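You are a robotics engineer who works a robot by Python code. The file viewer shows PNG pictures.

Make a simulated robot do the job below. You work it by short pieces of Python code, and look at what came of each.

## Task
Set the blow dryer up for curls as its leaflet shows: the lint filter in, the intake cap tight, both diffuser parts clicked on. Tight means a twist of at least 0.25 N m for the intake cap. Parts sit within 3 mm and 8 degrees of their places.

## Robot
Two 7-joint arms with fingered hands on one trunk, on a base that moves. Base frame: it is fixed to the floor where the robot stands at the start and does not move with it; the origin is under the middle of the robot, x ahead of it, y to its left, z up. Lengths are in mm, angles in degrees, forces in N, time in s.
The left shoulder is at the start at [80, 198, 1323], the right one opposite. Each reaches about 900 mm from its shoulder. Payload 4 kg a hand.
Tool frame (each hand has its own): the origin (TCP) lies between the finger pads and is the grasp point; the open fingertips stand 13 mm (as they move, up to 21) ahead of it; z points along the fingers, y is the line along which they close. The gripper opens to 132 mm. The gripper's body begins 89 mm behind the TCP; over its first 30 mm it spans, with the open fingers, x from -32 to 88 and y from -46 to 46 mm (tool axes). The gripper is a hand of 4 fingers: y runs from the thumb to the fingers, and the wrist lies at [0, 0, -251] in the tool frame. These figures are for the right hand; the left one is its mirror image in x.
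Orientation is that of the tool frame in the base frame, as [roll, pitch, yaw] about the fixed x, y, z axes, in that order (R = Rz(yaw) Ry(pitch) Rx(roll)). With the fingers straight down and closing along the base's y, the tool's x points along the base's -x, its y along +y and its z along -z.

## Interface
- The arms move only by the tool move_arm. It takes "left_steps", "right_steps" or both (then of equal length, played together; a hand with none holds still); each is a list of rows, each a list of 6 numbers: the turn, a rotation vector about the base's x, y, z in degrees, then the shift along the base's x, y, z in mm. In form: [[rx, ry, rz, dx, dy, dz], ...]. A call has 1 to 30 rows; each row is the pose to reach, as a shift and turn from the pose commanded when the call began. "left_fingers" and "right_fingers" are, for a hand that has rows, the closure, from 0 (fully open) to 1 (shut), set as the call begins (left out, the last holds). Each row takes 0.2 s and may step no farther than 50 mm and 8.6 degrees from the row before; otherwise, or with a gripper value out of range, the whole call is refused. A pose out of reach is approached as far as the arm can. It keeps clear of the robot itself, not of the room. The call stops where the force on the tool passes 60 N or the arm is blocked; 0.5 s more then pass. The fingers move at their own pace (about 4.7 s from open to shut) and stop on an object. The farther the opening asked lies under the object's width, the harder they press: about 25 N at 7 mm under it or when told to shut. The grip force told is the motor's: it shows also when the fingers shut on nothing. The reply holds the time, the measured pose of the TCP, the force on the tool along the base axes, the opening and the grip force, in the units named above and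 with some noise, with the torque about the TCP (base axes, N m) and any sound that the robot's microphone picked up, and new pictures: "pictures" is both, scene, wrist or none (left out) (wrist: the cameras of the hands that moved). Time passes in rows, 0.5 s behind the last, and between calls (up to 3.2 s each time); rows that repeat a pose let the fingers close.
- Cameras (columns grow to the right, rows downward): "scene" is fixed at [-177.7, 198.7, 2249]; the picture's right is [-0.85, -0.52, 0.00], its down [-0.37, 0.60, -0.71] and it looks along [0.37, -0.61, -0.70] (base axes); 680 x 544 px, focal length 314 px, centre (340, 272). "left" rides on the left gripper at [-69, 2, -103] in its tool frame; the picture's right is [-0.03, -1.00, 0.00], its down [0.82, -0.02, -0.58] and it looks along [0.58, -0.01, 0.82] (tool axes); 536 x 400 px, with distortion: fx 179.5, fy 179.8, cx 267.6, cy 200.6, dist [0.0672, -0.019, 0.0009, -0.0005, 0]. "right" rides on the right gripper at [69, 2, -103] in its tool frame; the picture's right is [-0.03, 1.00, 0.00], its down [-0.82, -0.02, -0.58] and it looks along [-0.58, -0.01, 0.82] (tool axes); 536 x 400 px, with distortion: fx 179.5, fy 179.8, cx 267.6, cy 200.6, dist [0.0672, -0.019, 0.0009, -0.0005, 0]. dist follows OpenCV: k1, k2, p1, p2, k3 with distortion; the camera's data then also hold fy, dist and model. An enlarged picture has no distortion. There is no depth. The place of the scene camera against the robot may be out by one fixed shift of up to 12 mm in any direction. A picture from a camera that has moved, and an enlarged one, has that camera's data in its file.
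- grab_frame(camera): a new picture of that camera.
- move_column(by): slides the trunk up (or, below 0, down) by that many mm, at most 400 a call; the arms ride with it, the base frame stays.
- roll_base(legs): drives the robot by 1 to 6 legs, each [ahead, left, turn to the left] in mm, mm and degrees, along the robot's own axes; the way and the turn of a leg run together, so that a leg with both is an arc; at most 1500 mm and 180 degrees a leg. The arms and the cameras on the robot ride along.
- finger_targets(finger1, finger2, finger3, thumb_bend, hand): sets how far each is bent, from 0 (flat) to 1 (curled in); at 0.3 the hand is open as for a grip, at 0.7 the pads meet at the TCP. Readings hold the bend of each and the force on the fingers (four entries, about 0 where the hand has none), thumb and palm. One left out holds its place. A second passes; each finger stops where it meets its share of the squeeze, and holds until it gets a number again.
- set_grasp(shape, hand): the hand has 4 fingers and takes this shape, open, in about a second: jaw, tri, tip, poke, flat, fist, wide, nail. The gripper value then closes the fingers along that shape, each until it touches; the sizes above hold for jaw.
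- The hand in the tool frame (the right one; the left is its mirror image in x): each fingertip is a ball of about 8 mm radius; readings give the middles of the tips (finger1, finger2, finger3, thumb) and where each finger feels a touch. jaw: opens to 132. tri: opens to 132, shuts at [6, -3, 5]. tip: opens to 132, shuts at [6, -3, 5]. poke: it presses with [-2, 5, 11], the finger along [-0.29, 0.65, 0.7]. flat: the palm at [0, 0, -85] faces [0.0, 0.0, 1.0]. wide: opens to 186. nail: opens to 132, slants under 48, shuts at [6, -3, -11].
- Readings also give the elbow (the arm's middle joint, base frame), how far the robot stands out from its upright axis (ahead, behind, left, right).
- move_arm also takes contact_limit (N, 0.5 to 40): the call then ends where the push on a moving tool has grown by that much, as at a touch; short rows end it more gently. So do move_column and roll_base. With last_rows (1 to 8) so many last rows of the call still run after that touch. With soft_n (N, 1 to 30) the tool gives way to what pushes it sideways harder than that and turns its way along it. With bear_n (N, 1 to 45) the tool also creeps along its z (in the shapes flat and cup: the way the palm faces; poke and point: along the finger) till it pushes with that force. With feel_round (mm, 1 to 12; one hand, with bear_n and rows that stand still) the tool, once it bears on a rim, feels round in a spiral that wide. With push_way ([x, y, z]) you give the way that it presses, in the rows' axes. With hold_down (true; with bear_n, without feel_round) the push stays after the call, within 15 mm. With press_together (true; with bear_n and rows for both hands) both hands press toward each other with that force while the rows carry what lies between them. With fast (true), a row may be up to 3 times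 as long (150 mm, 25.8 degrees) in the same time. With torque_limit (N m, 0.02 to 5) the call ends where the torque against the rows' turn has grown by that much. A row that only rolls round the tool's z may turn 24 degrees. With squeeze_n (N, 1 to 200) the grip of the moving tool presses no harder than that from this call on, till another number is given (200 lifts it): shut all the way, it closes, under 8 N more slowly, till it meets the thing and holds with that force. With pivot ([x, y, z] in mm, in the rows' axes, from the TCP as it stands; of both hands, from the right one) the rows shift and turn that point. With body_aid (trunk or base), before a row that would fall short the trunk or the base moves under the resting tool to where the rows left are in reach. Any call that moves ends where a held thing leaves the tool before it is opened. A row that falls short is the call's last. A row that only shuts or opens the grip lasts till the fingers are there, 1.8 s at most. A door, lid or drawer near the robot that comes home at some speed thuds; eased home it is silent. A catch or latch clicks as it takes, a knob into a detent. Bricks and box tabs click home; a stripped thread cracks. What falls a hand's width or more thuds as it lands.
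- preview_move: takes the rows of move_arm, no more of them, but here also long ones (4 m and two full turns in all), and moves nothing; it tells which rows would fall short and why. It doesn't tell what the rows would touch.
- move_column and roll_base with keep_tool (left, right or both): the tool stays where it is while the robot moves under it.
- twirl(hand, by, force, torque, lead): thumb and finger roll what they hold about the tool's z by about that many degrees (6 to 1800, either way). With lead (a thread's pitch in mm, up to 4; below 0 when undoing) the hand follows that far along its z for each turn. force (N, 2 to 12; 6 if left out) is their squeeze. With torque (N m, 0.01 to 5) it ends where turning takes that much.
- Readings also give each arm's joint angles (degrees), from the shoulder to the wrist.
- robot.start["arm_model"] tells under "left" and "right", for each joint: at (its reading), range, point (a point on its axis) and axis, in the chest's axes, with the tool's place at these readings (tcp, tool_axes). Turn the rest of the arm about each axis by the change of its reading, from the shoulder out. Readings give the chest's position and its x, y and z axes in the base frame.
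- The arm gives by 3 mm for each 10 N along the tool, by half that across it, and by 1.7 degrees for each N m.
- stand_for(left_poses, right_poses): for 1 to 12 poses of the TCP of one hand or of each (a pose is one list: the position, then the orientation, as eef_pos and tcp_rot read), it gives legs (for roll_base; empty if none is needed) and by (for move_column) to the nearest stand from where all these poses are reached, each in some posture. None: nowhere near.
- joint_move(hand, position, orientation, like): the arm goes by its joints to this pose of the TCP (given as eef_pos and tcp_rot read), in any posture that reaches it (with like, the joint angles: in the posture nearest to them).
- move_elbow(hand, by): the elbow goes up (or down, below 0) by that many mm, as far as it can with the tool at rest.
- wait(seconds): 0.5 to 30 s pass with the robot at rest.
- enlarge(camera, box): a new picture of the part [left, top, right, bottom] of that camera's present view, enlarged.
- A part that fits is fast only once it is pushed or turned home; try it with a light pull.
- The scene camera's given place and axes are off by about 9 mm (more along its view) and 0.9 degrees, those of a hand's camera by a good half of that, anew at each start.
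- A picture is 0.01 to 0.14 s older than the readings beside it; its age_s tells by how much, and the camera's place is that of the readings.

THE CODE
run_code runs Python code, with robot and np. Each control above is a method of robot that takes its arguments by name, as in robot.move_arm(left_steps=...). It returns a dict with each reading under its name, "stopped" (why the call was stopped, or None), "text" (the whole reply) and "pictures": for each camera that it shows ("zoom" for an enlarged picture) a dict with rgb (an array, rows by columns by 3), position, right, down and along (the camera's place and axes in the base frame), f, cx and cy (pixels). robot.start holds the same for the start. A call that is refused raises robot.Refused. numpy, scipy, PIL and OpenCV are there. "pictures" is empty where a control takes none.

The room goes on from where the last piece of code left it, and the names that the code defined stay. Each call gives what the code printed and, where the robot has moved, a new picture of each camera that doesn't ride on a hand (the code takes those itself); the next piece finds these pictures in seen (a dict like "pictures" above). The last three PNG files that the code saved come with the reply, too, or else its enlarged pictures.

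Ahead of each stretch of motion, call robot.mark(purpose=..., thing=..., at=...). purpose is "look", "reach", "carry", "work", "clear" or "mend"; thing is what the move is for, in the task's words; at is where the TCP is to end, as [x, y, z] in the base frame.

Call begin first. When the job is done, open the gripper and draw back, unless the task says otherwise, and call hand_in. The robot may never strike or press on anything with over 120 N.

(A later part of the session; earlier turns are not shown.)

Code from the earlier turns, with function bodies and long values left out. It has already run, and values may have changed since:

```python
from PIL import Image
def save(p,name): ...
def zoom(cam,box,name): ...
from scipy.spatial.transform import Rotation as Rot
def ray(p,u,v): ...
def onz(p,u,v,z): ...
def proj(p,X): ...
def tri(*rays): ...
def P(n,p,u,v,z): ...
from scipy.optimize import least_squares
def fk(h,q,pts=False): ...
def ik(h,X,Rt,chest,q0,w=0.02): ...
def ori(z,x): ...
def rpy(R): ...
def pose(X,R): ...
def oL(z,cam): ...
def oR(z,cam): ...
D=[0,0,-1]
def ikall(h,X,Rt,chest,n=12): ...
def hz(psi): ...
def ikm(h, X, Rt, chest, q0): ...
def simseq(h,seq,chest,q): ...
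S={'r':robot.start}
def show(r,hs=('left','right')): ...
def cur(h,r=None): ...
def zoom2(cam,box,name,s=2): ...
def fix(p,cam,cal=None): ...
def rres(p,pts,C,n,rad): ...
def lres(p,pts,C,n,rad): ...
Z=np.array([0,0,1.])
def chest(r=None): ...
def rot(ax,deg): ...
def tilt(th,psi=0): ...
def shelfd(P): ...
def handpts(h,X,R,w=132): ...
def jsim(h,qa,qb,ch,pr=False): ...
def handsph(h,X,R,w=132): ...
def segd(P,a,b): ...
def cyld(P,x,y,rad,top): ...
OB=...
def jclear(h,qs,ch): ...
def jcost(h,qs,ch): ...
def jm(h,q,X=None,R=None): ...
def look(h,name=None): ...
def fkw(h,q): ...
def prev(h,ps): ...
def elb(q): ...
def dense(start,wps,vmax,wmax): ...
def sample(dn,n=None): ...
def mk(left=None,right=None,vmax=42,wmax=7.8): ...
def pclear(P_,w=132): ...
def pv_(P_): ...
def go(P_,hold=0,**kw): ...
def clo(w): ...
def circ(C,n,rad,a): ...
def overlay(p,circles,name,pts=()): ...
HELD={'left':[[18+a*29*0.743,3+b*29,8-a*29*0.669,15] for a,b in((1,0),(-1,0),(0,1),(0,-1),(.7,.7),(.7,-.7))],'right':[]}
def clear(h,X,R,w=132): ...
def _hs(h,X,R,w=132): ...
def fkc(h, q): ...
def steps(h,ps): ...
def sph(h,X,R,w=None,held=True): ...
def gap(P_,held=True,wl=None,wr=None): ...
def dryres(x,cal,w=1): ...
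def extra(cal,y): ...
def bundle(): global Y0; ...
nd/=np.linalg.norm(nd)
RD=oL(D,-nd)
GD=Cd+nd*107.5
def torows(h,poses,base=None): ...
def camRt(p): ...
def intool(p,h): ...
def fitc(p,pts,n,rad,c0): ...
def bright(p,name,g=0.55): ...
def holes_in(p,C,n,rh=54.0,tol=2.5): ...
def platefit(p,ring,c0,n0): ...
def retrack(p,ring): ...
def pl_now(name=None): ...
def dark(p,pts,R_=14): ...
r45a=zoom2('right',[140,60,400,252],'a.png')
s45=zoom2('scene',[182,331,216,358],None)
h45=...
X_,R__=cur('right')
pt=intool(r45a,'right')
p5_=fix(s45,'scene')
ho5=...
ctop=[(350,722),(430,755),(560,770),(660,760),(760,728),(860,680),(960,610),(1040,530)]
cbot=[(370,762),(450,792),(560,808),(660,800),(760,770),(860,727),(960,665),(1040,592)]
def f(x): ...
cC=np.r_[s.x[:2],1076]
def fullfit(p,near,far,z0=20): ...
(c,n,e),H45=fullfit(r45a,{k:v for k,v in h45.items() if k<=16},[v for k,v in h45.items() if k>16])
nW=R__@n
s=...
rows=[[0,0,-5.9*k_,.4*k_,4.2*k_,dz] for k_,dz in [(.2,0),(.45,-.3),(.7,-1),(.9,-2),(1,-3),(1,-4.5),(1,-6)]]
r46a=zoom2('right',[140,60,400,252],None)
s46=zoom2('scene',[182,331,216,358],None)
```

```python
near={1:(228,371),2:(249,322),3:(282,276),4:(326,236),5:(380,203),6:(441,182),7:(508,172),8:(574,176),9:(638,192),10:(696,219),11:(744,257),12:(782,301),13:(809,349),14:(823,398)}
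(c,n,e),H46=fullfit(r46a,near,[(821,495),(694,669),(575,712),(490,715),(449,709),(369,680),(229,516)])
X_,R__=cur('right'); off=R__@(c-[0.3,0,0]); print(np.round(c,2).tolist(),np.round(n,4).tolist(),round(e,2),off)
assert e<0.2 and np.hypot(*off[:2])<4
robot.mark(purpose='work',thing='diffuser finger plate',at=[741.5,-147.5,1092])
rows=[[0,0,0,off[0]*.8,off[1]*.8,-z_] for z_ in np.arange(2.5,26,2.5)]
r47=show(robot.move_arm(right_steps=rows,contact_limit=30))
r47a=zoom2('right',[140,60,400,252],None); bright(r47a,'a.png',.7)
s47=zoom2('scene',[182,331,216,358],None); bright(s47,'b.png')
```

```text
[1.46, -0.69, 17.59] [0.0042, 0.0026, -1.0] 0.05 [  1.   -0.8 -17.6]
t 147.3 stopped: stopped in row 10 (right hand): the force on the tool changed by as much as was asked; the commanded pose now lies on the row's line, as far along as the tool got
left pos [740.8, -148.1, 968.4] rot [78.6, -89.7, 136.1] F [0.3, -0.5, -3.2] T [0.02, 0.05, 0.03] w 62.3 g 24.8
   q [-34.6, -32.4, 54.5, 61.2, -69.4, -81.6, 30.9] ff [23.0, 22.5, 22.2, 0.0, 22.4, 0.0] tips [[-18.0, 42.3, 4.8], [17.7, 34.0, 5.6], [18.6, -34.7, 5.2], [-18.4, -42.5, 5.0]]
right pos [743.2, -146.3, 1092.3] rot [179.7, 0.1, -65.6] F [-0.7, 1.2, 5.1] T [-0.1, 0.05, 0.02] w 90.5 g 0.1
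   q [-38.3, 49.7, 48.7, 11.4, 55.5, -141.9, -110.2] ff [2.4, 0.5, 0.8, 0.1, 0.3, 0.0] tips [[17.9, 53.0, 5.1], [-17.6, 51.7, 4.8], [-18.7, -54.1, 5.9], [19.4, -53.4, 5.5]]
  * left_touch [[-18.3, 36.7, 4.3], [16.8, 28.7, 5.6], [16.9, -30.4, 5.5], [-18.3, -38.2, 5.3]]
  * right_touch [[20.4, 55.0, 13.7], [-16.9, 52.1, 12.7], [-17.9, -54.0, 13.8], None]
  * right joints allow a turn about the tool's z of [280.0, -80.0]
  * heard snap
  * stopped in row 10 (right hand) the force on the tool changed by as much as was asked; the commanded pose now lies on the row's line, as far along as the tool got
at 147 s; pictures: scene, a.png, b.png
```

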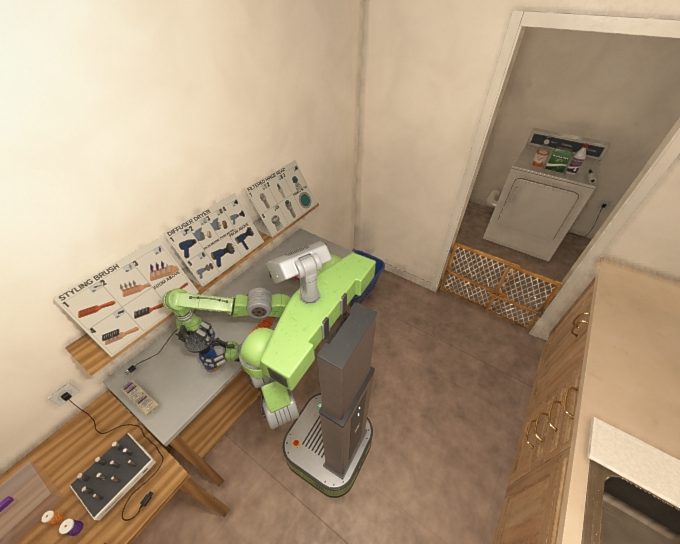

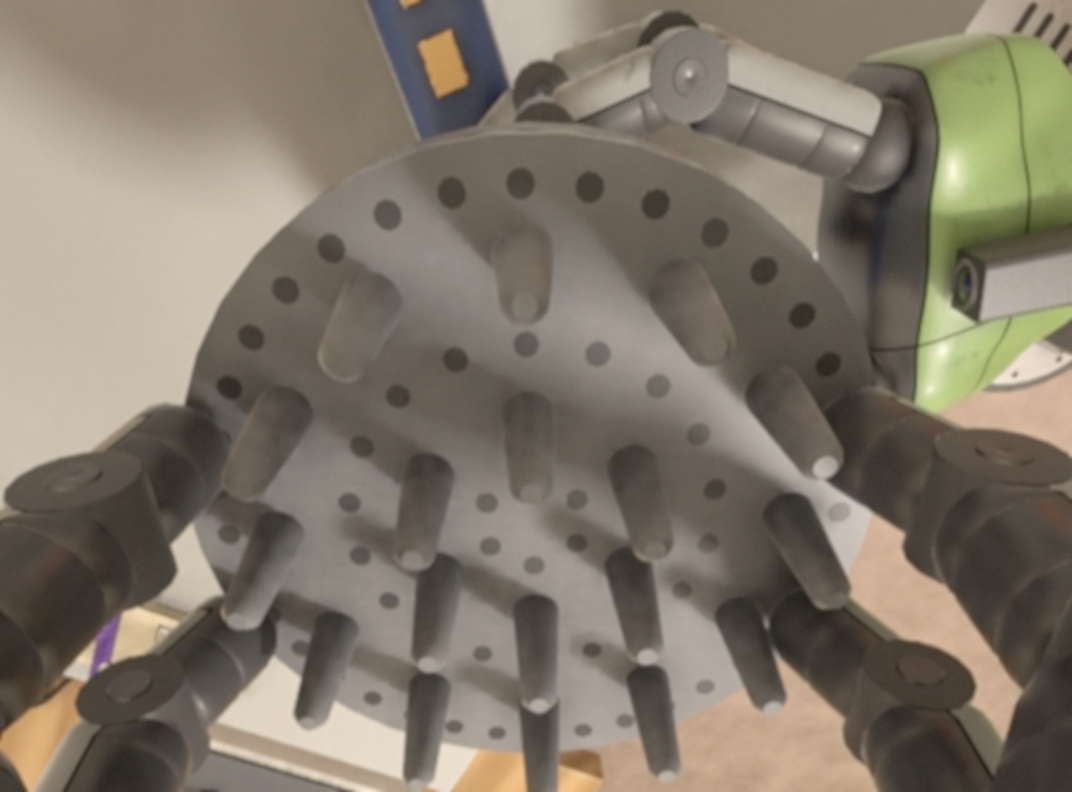

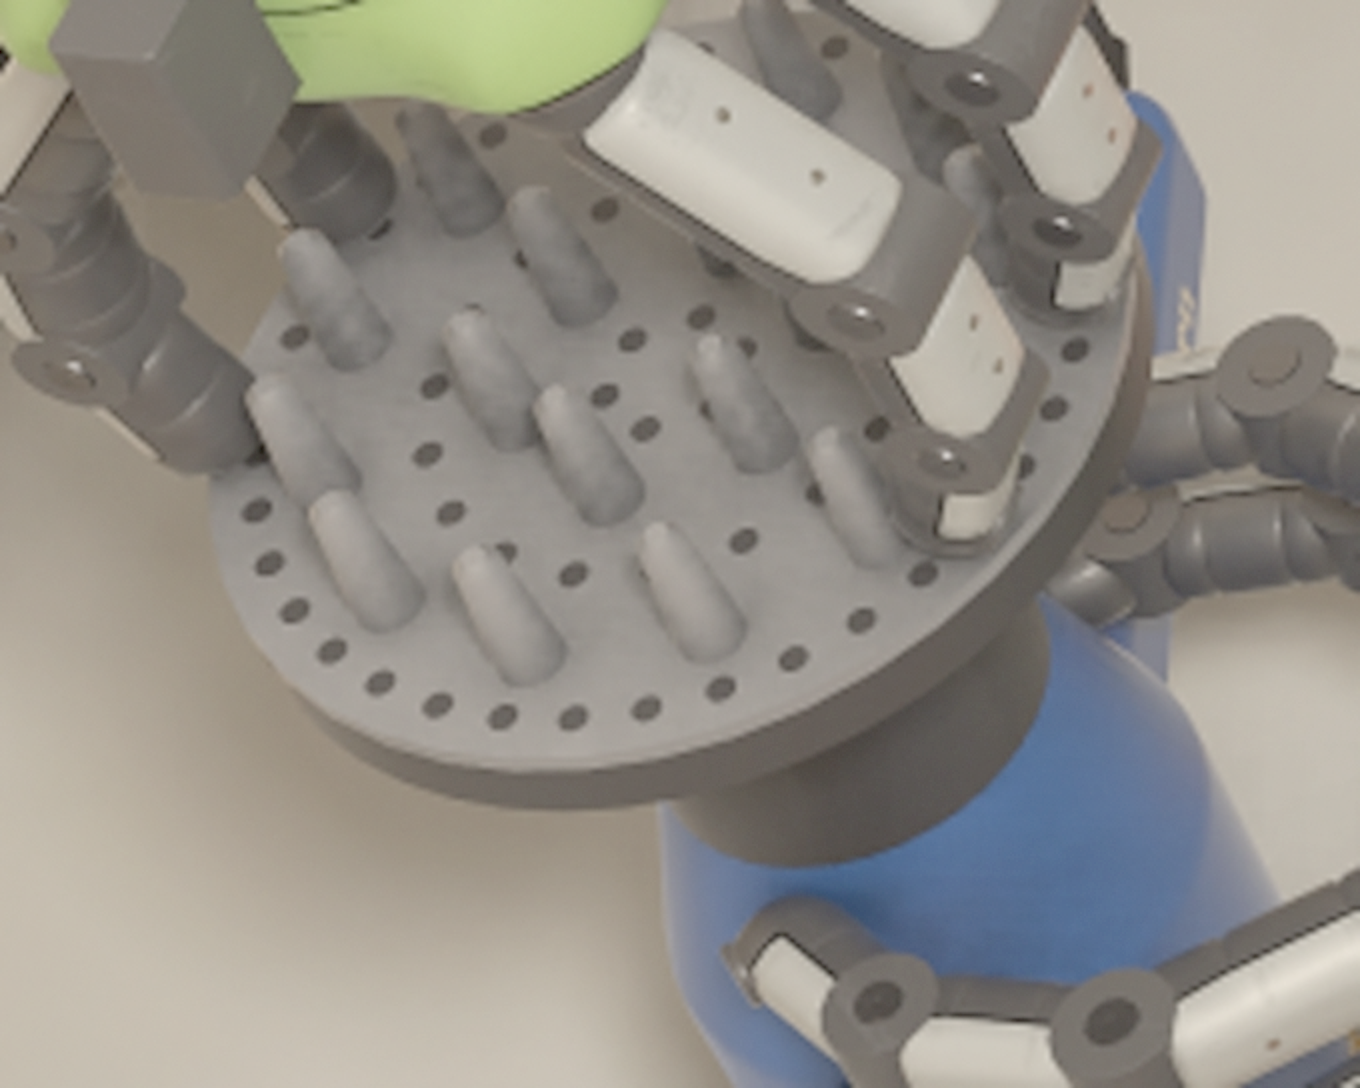

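```python
robot.mark(purpose='work',thing='diffuser finger plate and cone (light pull check)',at=[742,-147,1101])
r48=show(robot.move_arm(right_steps=[[0,0,0,-.6,-.2,4],[0,0,0,-.8,-.3,6],[0,0,0,-.8,-.3,6.5],[0,0,0,-.8,-.3,6.5]],right_fingers=clo(78),squeeze_n=10),('right',))
s48=zoom2('scene',[182,331,216,358],None); bright(s48,'a.png')
r49=show(robot.move_arm(right_steps=[[0,0,0,0,0,z_] for z_ in (1,2,3)],contact_limit=5))
s49=zoom2('scene',[182,331,216,358],None); bright(s49,'b.png')
```

```text
t 148.6 stopped: None
right pos [741.9, -147.4, 1096.1] rot [179.7, -0.1, -65.9] F [-0.1, 0.4, -2.1] T [0.03, 0.01, 0.01] w 78.3 g 5.3
   q [-38.3, 49.5, 48.3, 13.3, 57.6, -144.9, -107.7] ff [7.4, 7.6, 6.0, 0.0, 8.0, 0.1] tips [[18.6, 46.5, 4.9], [-18.6, 47.6, 4.9], [-18.4, -47.8, 5.3], [17.7, -49.6, 4.9]]
  * left_touch [[-18.0, 36.3, 4.9], [17.5, 29.3, 5.0], [16.7, -30.3, 4.3], [-18.3, -37.1, 5.3]]
  * right_touch [[21.6, 41.0, 5.7], [-20.1, 42.4, 5.7], [-21.9, -41.9, 6.0], [20.2, -44.3, 6.6]]
  * right joints allow a turn about the tool's z of [280.0, -80.0]
t 150.0 stopped: stopped in row 3 (right hand): the force on the tool changed by as much as was asked; the commanded pose now lies on the row's line, as far along as the tool got
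left pos [740.0, -147.3, 967.9] rot [141.1, -89.9, 73.6] F [0.3, 0.1, -3.4] T [0.02, 0.11, 0.02] w 62.3 g 24.9
   q [-34.6, -33.0, 55.3, 60.8, -69.4, -81.6, 30.8] ff [22.7, 22.5, 22.5, 0.0, 22.9, 0.0] tips [[-18.0, 42.3, 4.8], [17.7, 34.0, 5.6], [17.9, -34.8, 4.8], [-18.4, -42.5, 5.0]]
right pos [741.4, -145.4, 1098.8] rot [179.7, -0.1, -65.9] F [-0.8, -0.2, -2.1] T [0.02, 0.0, 0.04] w 78.9 g 6.1
   q [-38.4, 49.7, 48.4, 13.1, 57.6, -144.9, -107.6] ff [4.9, 5.2, 4.0, 0.0, 5.4, 0.0] tips [[18.6, 46.5, 4.9], [-18.6, 47.6, 4.9], [-17.2, -48.1, 5.8], [17.7, -49.6, 4.9]]
  * left_touch [[-18.0, 36.6, 4.7], [17.0, 28.4, 4.5], [17.2, -30.5, 5.0], [-18.2, -37.3, 4.5]]
  * right_touch [[22.0, 41.2, 5.7], [-21.2, 42.1, 6.5], [-21.9, -43.1, 5.7], [21.4, -44.2, 5.8]]
  * right joints allow a turn about the tool's z of [280.0, -80.0]
  * stopped in row 3 (right hand) the force on the tool changed by as much as was asked; the commanded pose now lies on the row's line, as far along as the tool got
at 150 s; pictures: scene, a.png, b.png
```

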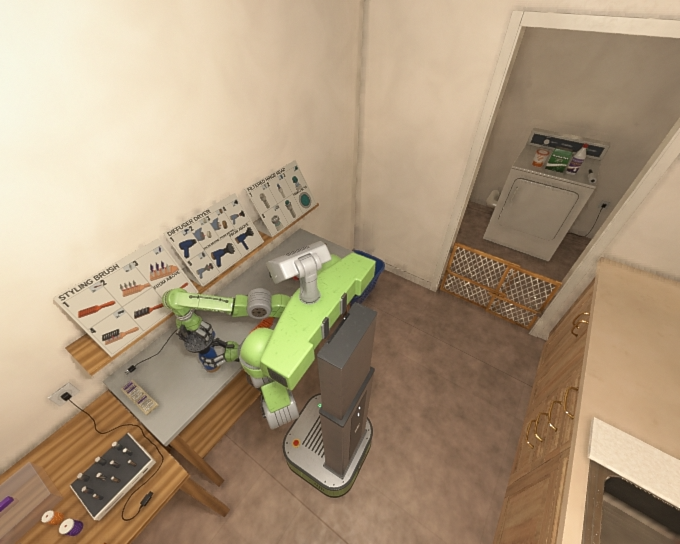

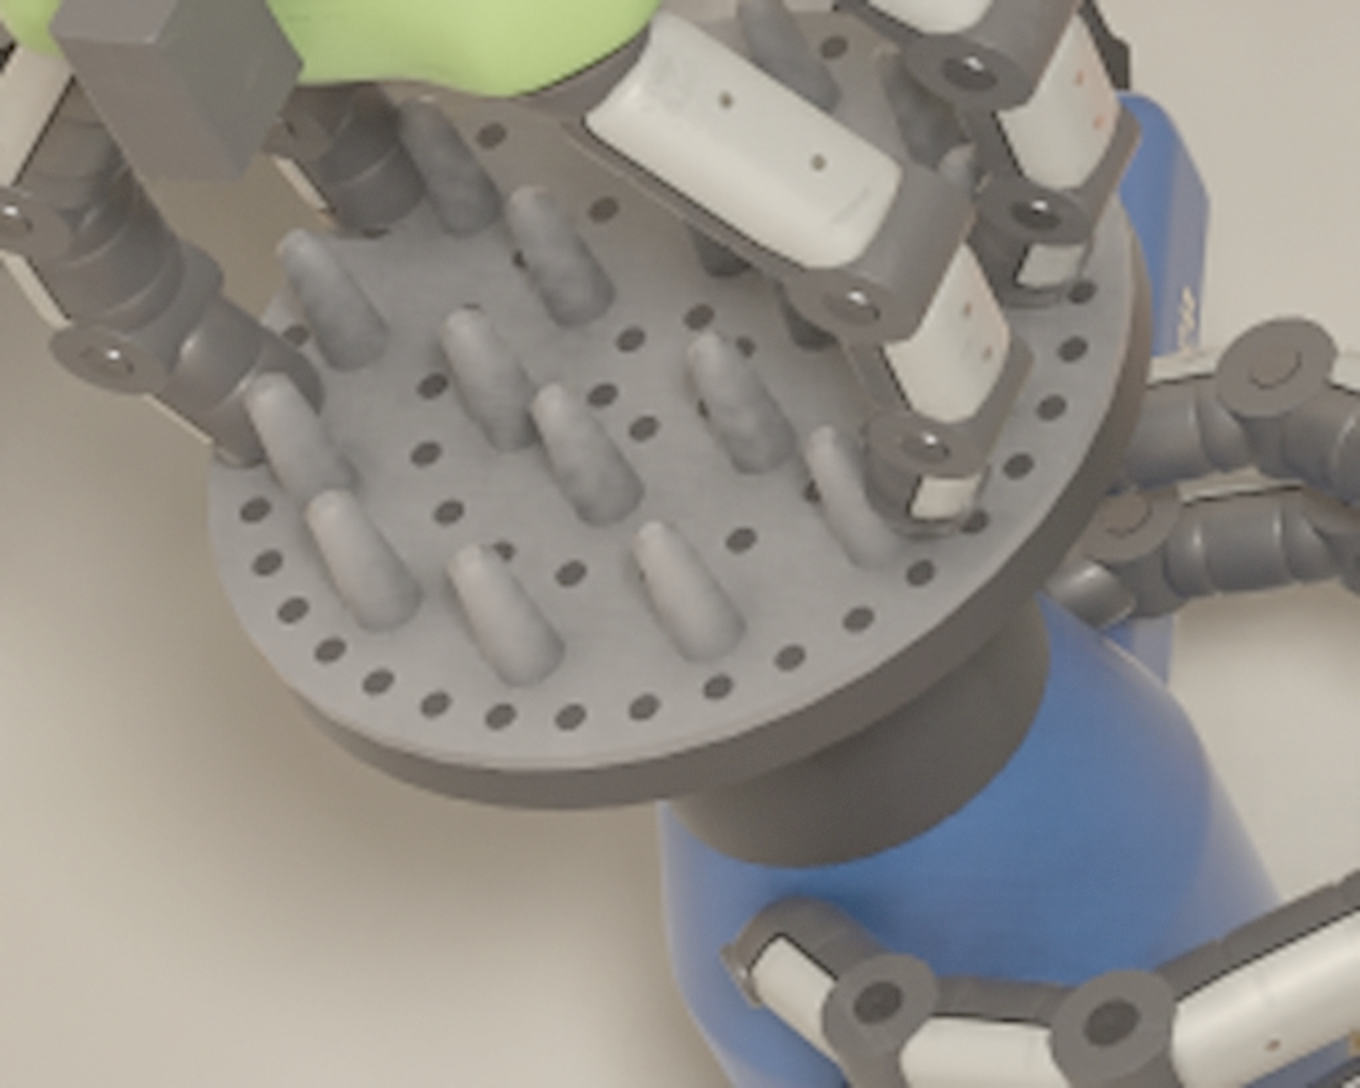

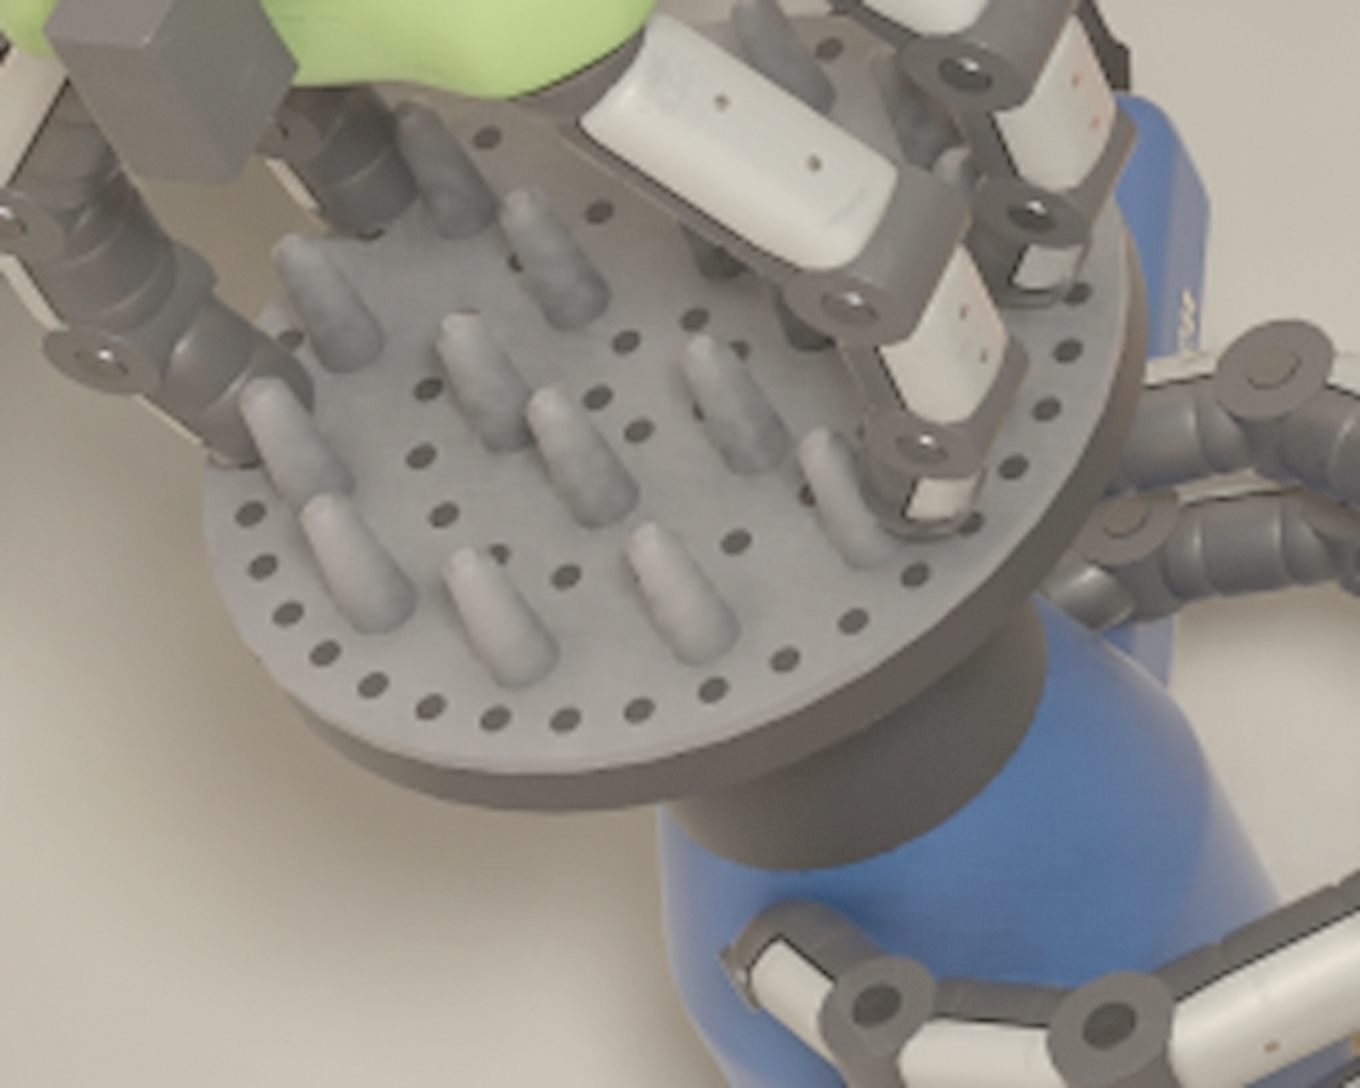

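```python
print(OB.keys() if isinstance(OB,dict) else OB); print(HELD); print(RD,nd,GD)
za_=zoom2('scene',[95,270,285,422],'a.png')
zb_=zoom2('scene',[160,190,275,290],'b.png')
Image.fromarray(np.asarray(robot.start['pictures']['scene']['rgb']).astype(np.uint8)).crop((95,270,285,422)).resize((1330,1064),Image.BICUBIC).save('c.png')
```

```text
dict_keys(['shelf', 'tray', 'rinse', 'table', 'card', 'brush', 'plate'])
{'left': [[-75, 0, 1.5, 38], [-45, 0, 1.5, 38], [-15, 0, 1.5, 38], [10, 0, 1.5, 31], [33, 0, 1.5, 23], [-52, 55, 9.200000000000001, 23], [-52, 85, 13.4, 23], [-52, 115, 17.6, 23], [-52, 140, 21.1, 23], [-104, np.float64(28.0), np.float64(1.5), 13], [-104, np.float64(19.806871536681594), np.float64(21.29110507095025), 13], [-104, np.float64(0.022297147900531375), np.float64(29.49999112209137), 13], [-104, np.float64(-19.775326054960146), np.float64(21.3226254421561), 13], [-104, np.float64(-27.999964488371106), np.float64(1.5445942816616312), 13], [-104, np.float64(-19.838366777383637), np.float64(-18.259534498717347), 13], [-104, np.float64(-0.06689138714388308), np.float64(-26.4999200988561), 13], [-104, np.float64(19.743730412235838), np.float64(-18.354095532382072), 13], [96, np.float64(49.0), np.float64(1.5), 12], [96, np.float64(42.523139804204845), np.float64(25.8471267543431), 12], [96, np.float64(24.804792604406142), np.float64(43.75780713492358), 12], [96, np.float64(0.5290097358551022), np.float64(50.49714429126835), 12], [96, np.float64(-23.88662301438361), np.float64(44.28351599586831), 12], [96, np.float64(-41.98754891507842), np.float64(26.759567219251743), 12], [96, np.float64(-48.98857749793349), np.float64(2.557957810578702), 12], [96, np.float64(-43.03890536058483), np.float64(-21.9233350606318), 12], [96, np.float64(-25.711397590559972), np.float64(-40.21239664584315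), 12], [96, np.float64(-1.5867825702265117), np.float64(-47.474300618536915), 12], [96, np.float64(22.957316893718478), np.float64(-41.78927813028751), 12], [96, np.float64(41.43238239883975), np.float64(-24.660231053190532), 12], [96, np.float64(48.95431531718512), np.float64(-0.6154223752277055), 12], [70, 0, 1.5, 38]], 'right': [[np.float64(53.0), np.float64(0.0), np.float64(7.0), 8], [np.float64(49.803708901653145), np.float64(18.127067596260442), np.float64(7.0), 8], [np.float64(40.60035548530583), np.float64(34.06774331338658), np.float64(7.0), 8], [np.float64(26.500000000000007), np.float64(45.89934640057525), np.float64(7.0), 8], [np.float64(9.203353416347312), np.float64(52.194810909647025), np.float64(7.0), 8], [np.float64(-9.203353416347307), np.float64(52.194810909647025), np.float64(7.0), 8], [np.float64(-26.49999999999999), np.float64(45.899346400575254), np.float64(7.0), 8], [np.float64(-40.600355485305826), np.float64(34.06774331338659), np.float64(7.0), 8], [np.float64(-49.80370890165314), np.float64(18.12706759626045), np.float64(7.0), 8], [np.float64(-53.0), np.float64(6.490628035480972e-15), np.float64(7.0), 8], [np.float64(-49.803708901653145), np.float64(-18.12706759626044), np.float64(7.0), 8], [np.float64(-40.60035548530583), np.float64(-34.06774331338658), np.float64(7.0), 8], [np.float64(-26.500000000000025), np.float64(-45.89934640057523), np.float64(7.0), 8], [np.float64(-9.203353416347307), np.float64(-52.194810909647025), np.float64(7.0), 8], [np.float64(9.203353416347289), np.float64(-52.19481090964703), np.float64(7.0), 8], [np.float64(26.500000000000007), np.float64(-45.89934640057525), np.float64(7.0), 8], [np.float64(40.600355485305826), np.float64(-34.0677433133866), np.float64(7.0), 8], [np.float64(49.803708901653145), np.float64(-18.127067596260435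), np.float64(7.0), 8]]}
[[ 0.1  1.   0. ]
 [ 1.  -0.1  0. ]
 [ 0.   0.  -1. ]] [0.1 1.  0. ] [717.  -65.3 891. ]
at 150 s; pictures: a.png, b.png, c.png
```

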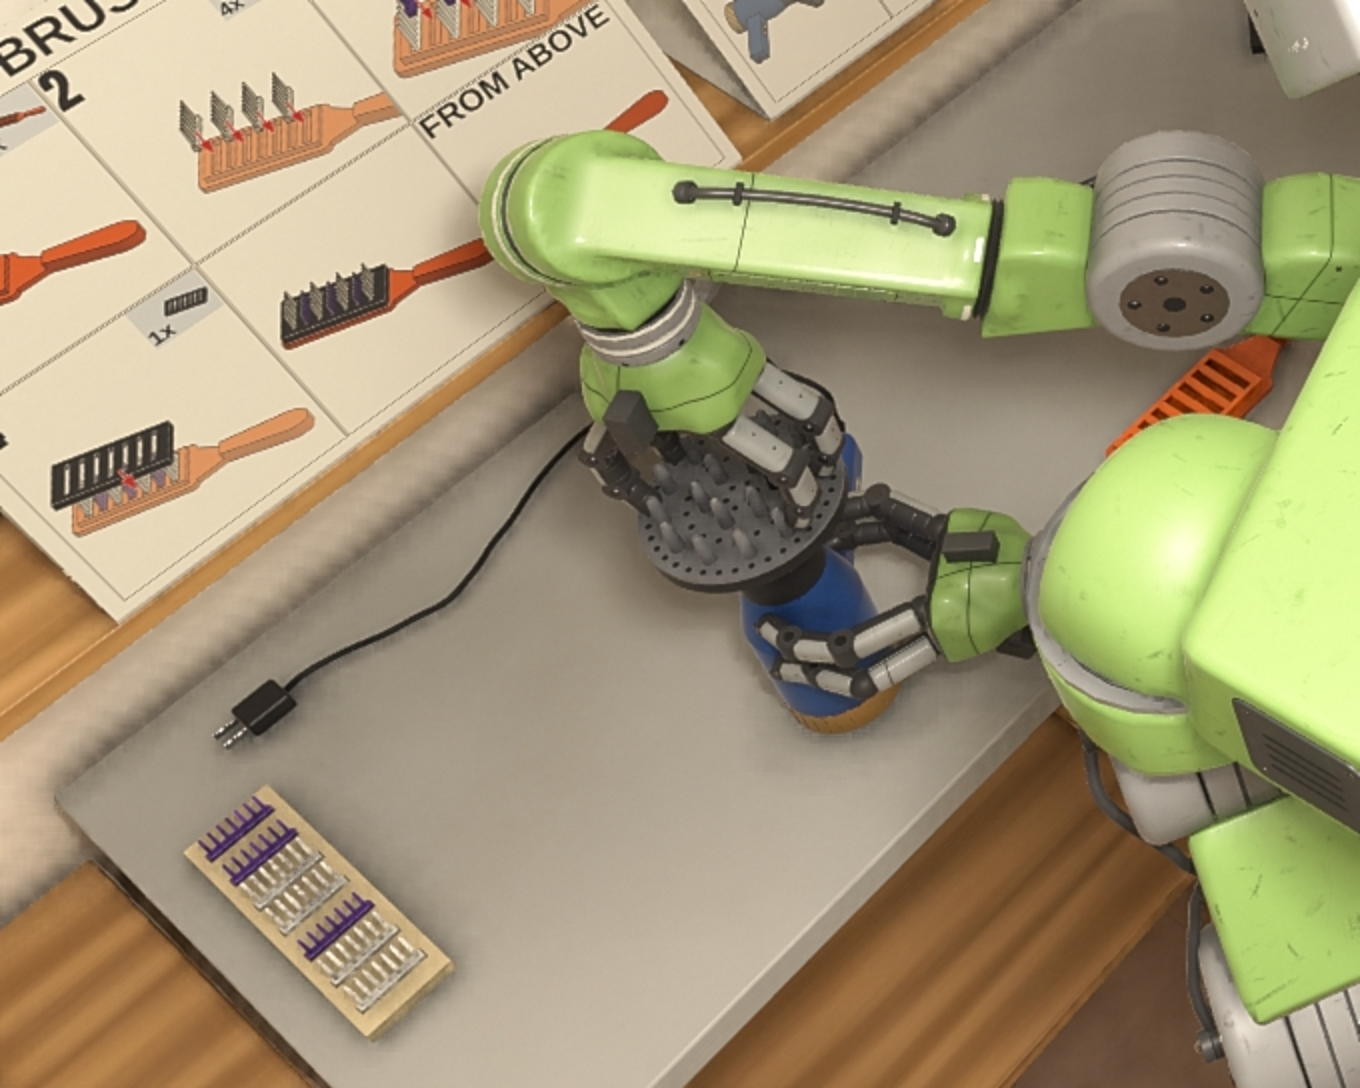

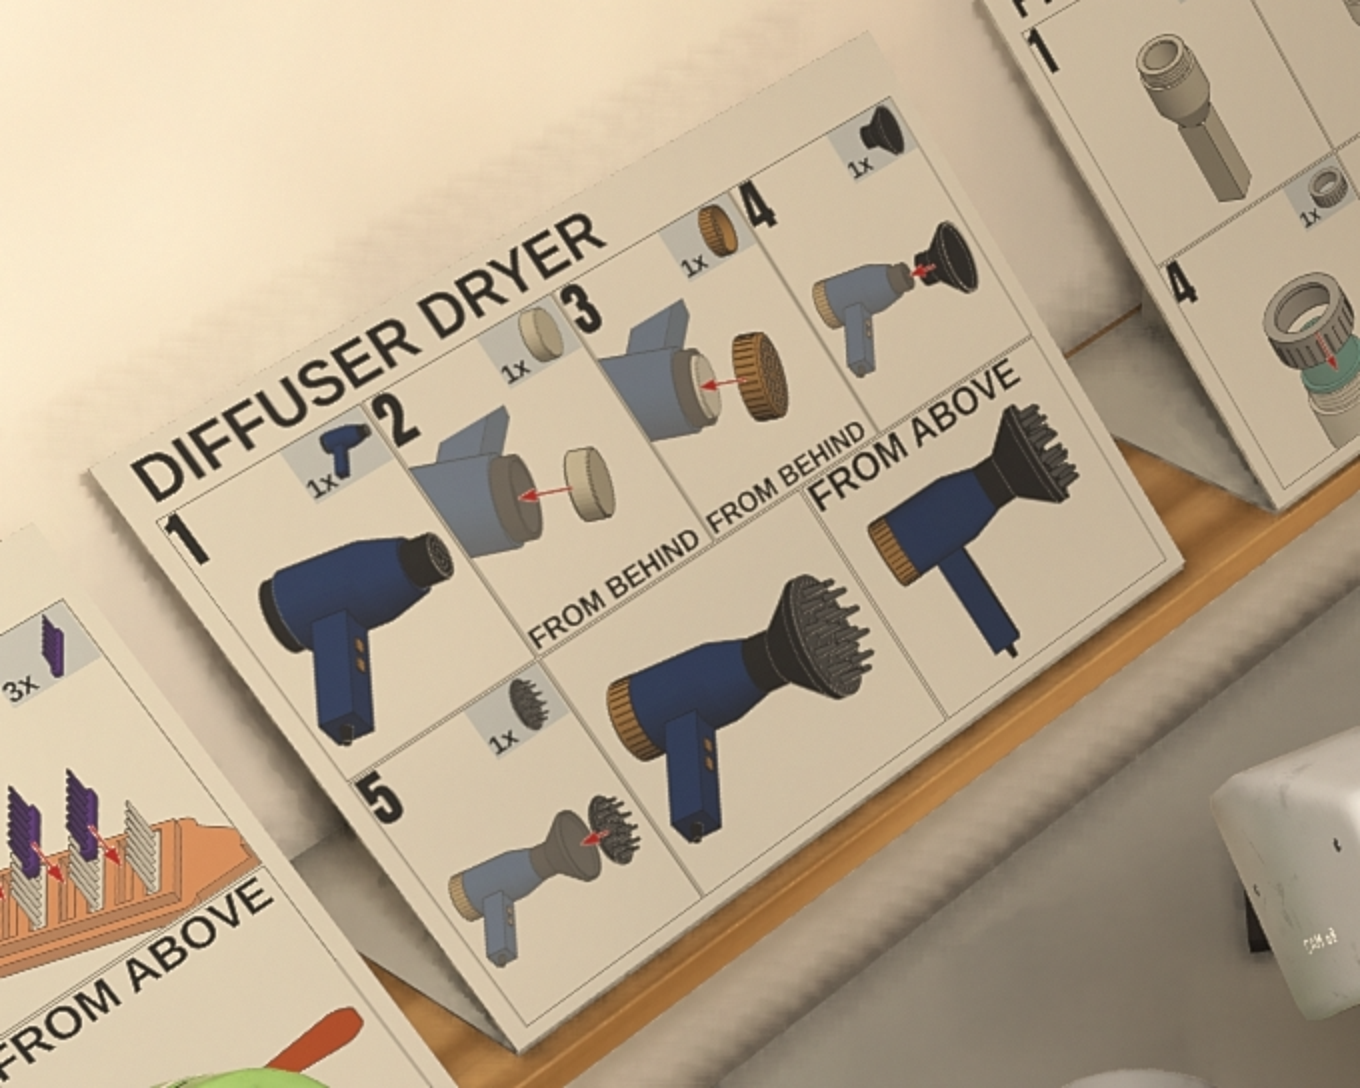

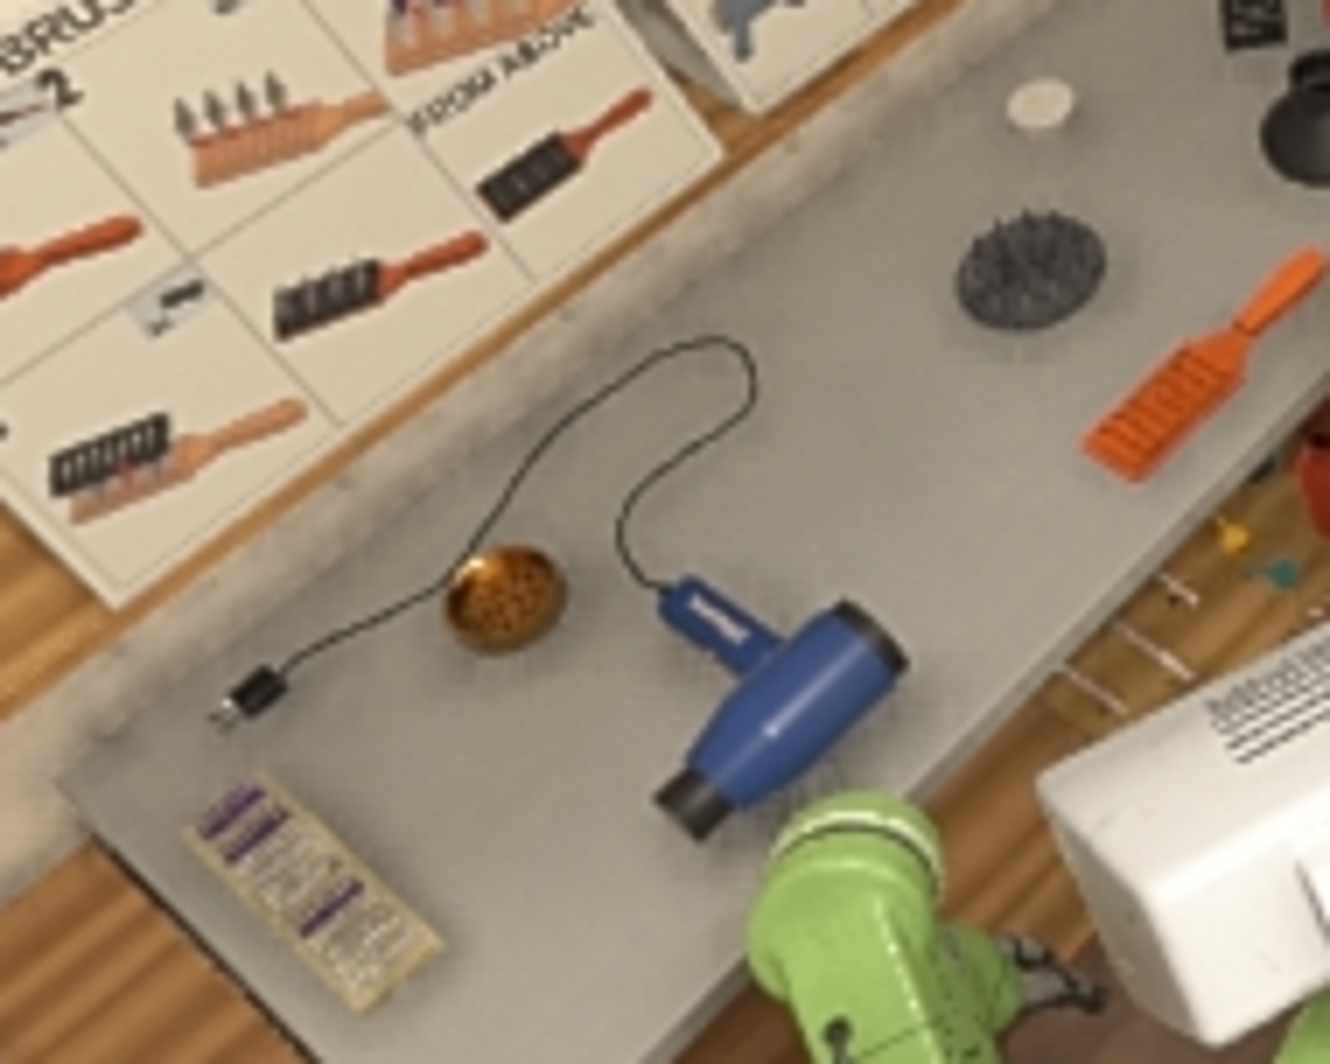

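```python
OB.pop('plate',None); HELD['right']=[]
HELD['left']=HELD['left']+[[122,40*np.cos(a_),1.5+40*np.sin(a_),14] for a_ in np.radians(np.arange(0,360,30))]+[[122,0,1.5,14]]
Xr_,Rr_=cur('right'); Xl_,Rl_=cur('left')
RLay=Rot.from_rotvec(np.radians(2.3)*RD[:,0]).as_matrix()@Rot.from_rotvec(np.radians(5.2)*RD[:,1]).as_matrix()@RD
print(np.round(RLay,3).tolist())
XLay=np.array([722,-75,902.4])
Pr=mk(right=[(Xr_+[0,0,14],Rr_),(Xr_+[-6,-8,48],Rr_),([690,-270,1165],oR(D,hz(285))),([600,-500,1130],oR(D,hz(262)))])['right']
Pr=[(Xr_+[0,0,.5],Rr_)]+Pr
Pl=mk(left=[(Xl_+[0,0,22],Rl_),([735,-128,995],oL([.6,.45,-.65],[0,-.7,-.7])),(XLay+[0,-4,40],RLay),(XLay+[0,0,14],RLay)],wmax=6.5)['left']
Pl=[(Xl_,Rl_)]*6+Pl
N_=max(len(Pl),len(Pr)); print(len(Pl),len(Pr))
P_={'left':Pl+[Pl[-1]]*(N_-len(Pl)),'right':Pr+[Pr[-1]]*(N_-len(Pr))}
print(pclear(P_)); print(gap(P_,wr=120)); print([round(clear('left',*p_)['table']) for p_ in Pl]); print([round(clear('left',*p_)['shelf']) for p_ in Pl])
print(pv_(P_))
```

```text
[[0.062, 0.997, -0.035], [0.994, -0.059, 0.093], [0.091, -0.04, -0.995]]
25 13
{'left': (25, {'table': 1, 'card': 62}), 'right': (25, {})}
[7, 15, 34, 42, 47, 63, 81, 106, 94, 94, 109, 129, 147, 155, 166, 177, 182, 193, 209, 228, 251, 276, 294, 312, 317]
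[1, 1, 1, 1, 1, 1, 20, 23, 23, 23, 25, 27, 31, 36, 41, 47, 51, 56, 58, 60, 61, 60, 54, 28, 12]
[122, 122, 122, 122, 122, 122, 117, 115, 116, 117, 117, 118, 113, 106, 100, 99, 102, 108, 115, 125, 137, 152, 142, 136, 136]
left hand would fall short: row 16, 17, 18, 19, 20, 21, 22, 23, 24, 25 (row 16: the arm would meet the other arm; short by 3.0 mm and 4.0 degrees; the last pose is in reach with the trunk moved by 100.0 mm; with body_aid the robot looks for a place from which the rows are in reach) | right hand would fall short: row 5, 6, 7, 8, 9, 10, 11, 12, 13, 14, 15, 16, 17, 18, 19, 20, 21, 22, 23, 24, 25 (row 5: joint 4, 6 at its end (1 is at the shoulder); short by 23.0 mm and 2.0 degrees; no clear posture reaches the last pose from here; it does with the base -200.0 mm ahead and 0.0 to the left; it does with the tool turned by [-4.0, -30.0, 0.0] degrees about the base axes; with body_aid the robot looks for a place from which the rows are in reach)
at 150 s; pictures: scene
```

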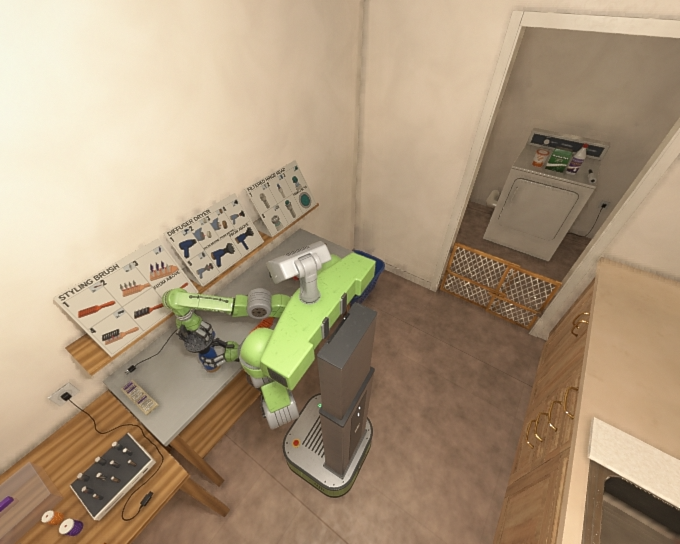

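```python
def lean(az,deg): return Rot.from_rotvec(np.radians(deg)*np.cross(D,hz(az))).as_matrix()
def rz(deg): return Rot.from_rotvec([0,0,np.radians(deg)]).as_matrix()
Pr=mk(right=[(Xr_+[0,0,12],lean(39,3)@Rr_),(Xr_+[-5,-5,34],lean(39,12)@Rr_),([700,-240,1145],lean(33,26)@rz(-5)@Rr_),([640,-520,1080],lean(0,36)@rz(-25)@Rr_)])['right']
Pr=[(Xr_+[0,0,.5],Rr_)]+Pr
N_=max(len(Pl),len(Pr)); print(len(Pl),len(Pr))
P_={'left':Pl+[Pl[-1]]*(N_-len(Pl)),'right':Pr+[Pr[-1]]*(N_-len(Pr))}
print(pclear(P_)); print(gap(P_,wr=120)); print([np.round(p_[0]-Xr_).tolist() for p_ in Pr[:7]])
print(pv_({'right':Pr})); print(pv_(P_))
```

```text
25 14
{'left': (25, {'table': 1, 'card': 62}), 'right': (25, {})}
[7, 9, 17, 32, 54, 62, 67, 69, 57, 63, 87, 124, 153, 167, 174, 184, 197, 213, 233, 256, 272, 284, 301, 318, 323]
[[0.0, 0.0, 0.0], [-0.0, -0.0, 13.0], [-4.0, -3.0, 31.0], [-15.0, -24.0, 40.0], [-30.0, -61.0, 45.0], [-43.0, -100.0, 46.0], [-54.0, -139.0, 45.0]]
every row is in reach
every row is in reach
at 150 s; pictures: scene
```

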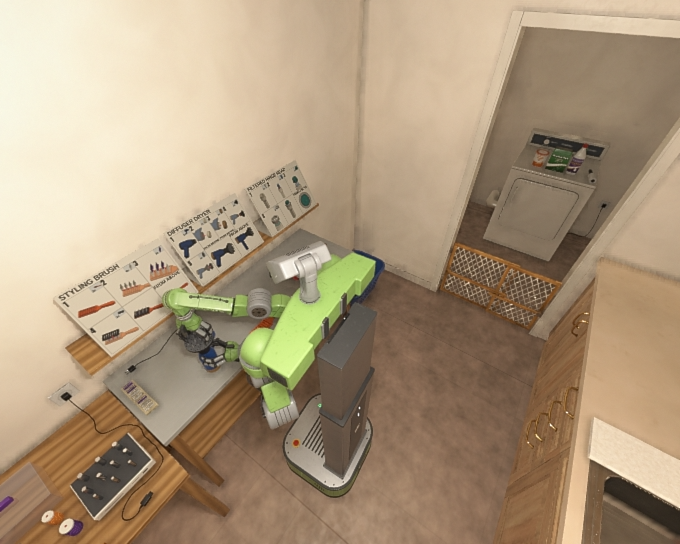

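```python
robot.mark(purpose='clear',thing='diffuser finger plate',at=[640,-520,1080])
r50=go({'right':[(Xr_+[0,0,.3],Rr_),(Xr_+[0,0,3],Rr_)]+Pr[1:]},right_fingers=0.0,squeeze_n=200)
Xl_,Rl_=cur('left'); print(Xl_,S['r']['left_ft_force'],S['r']['left_grasp_force'])
P_=mk(left=[(Xl_+[0,0,22],Rl_),([735,-125,985],oL([.6,.45,-.65],[0,-.7,-.7])),(XLay+[0,-4,36],RLay),(XLay+[0,0,14],RLay)],wmax=6.5)
print(pclear(P_),gap(P_),[round(clear('left',*p_)['table']) for p_ in P_['left']],pv_(P_))
s50=zoom2('scene',[165,315,245,379],None); bright(s50,'a.png',.7)
```

```text
t 154.9 stopped: None
right pos [637.1, -521.9, 1077.9] rot [-144.2, 0.4, -90.8] F [-0.3, 0.1, -0.3] T [0.02, 0.0, 0.0] w 131.8 g 0.0
   q [2.2, -44.8, 71.0, 115.3, 50.3, -133.6, -130.8] ff [0.1, 0.1, 0.0, 0.0, 0.0, 0.0] tips [[17.9, 73.7, 4.5], [-17.0, 74.3, 5.0], [-17.9, -73.5, 5.3], [17.9, -74.5, 5.3]]
  * left_touch [[-17.4, 37.4, 5.2], [16.9, 28.3, 4.5], [17.0, -30.5, 5.3], [-18.4, -37.6, 5.8]]
  * right joints allow a turn about the tool's z of [310.0, -60.0]
[ 739.9 -149.2  967.4] [-0.3, 0.3, -5.2] 25.6
{'left': (19, {'table': 12, 'card': 62})} [159, 154, 152, 153, 157, 163, 167, 171, 179, 188, 200, 216, 235, 257, 275, 286, 301, 319, 325] [19, 20, 18, 18, 18, 20, 23, 27, 32, 36, 40, 45, 48, 50, 52, 53, 50, 28, 12] every row is in reach
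at 155 s; pictures: scene, a.png
```

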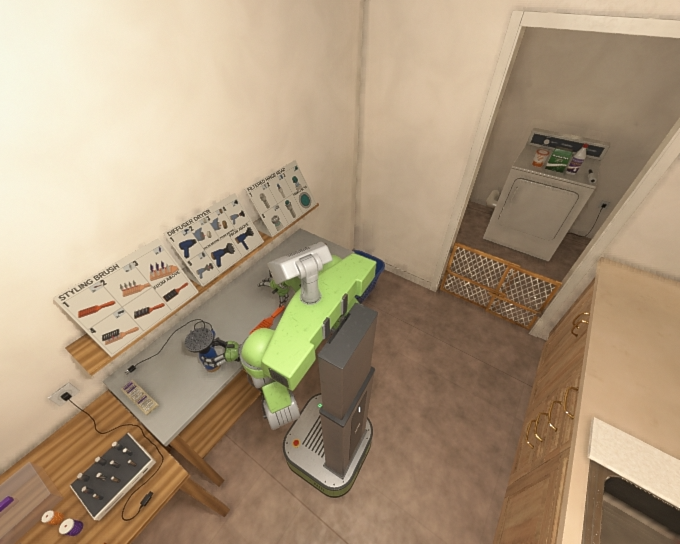

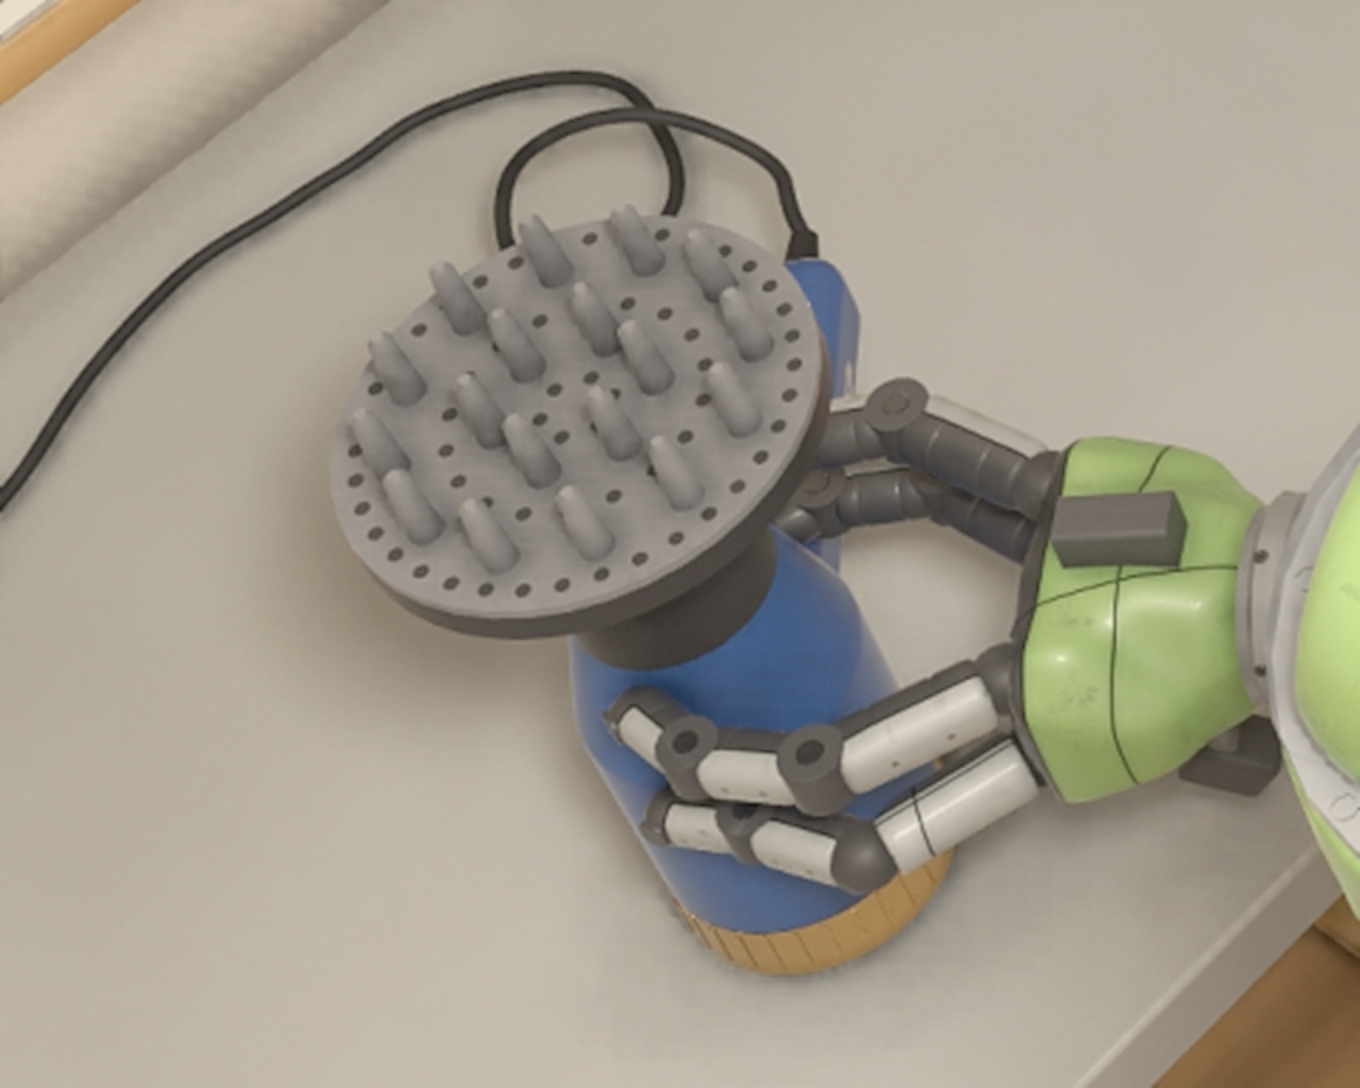

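```python
robot.mark(purpose='carry',thing='blow dryer',at=XLay.tolist())
r51=go(P_)
s51=zoom2('scene',[125,305,245,401],None); bright(s51,'a.png',.8)
l51=look('left'); bright(l51,'b.png',.8)
rr51=look('right'); bright(rr51,'c.png',.8)
```

```text
t 159.2 stopped: None
left pos [722.6, -73.6, 917.5] rot [-177.6, -5.4, 86.7] F [-0.1, 0.1, -5.1] T [0.1, 0.03, -0.04] w 62.3 g 24.9
   q [2.5, -8.9, 82.6, 27.9, 41.3, -129.9, 39.5] ff [22.8, 22.4, 22.7, 0.0, 22.5, 0.0] tips [[-18.0, 42.3, 4.8], [17.7, 34.0, 5.6], [17.9, -34.8, 4.8], [-18.4, -42.5, 5.0]]
  * left_touch [[-17.8, 37.1, 4.4], [16.4, 28.5, 5.6], [16.6, -29.9, 5.2], [-17.3, -37.4, 5.3]]
  * left joints allow a turn about the tool's z of [230.0, -140.0]
at 159 s; pictures: scene, a.png, b.png, c.png
```

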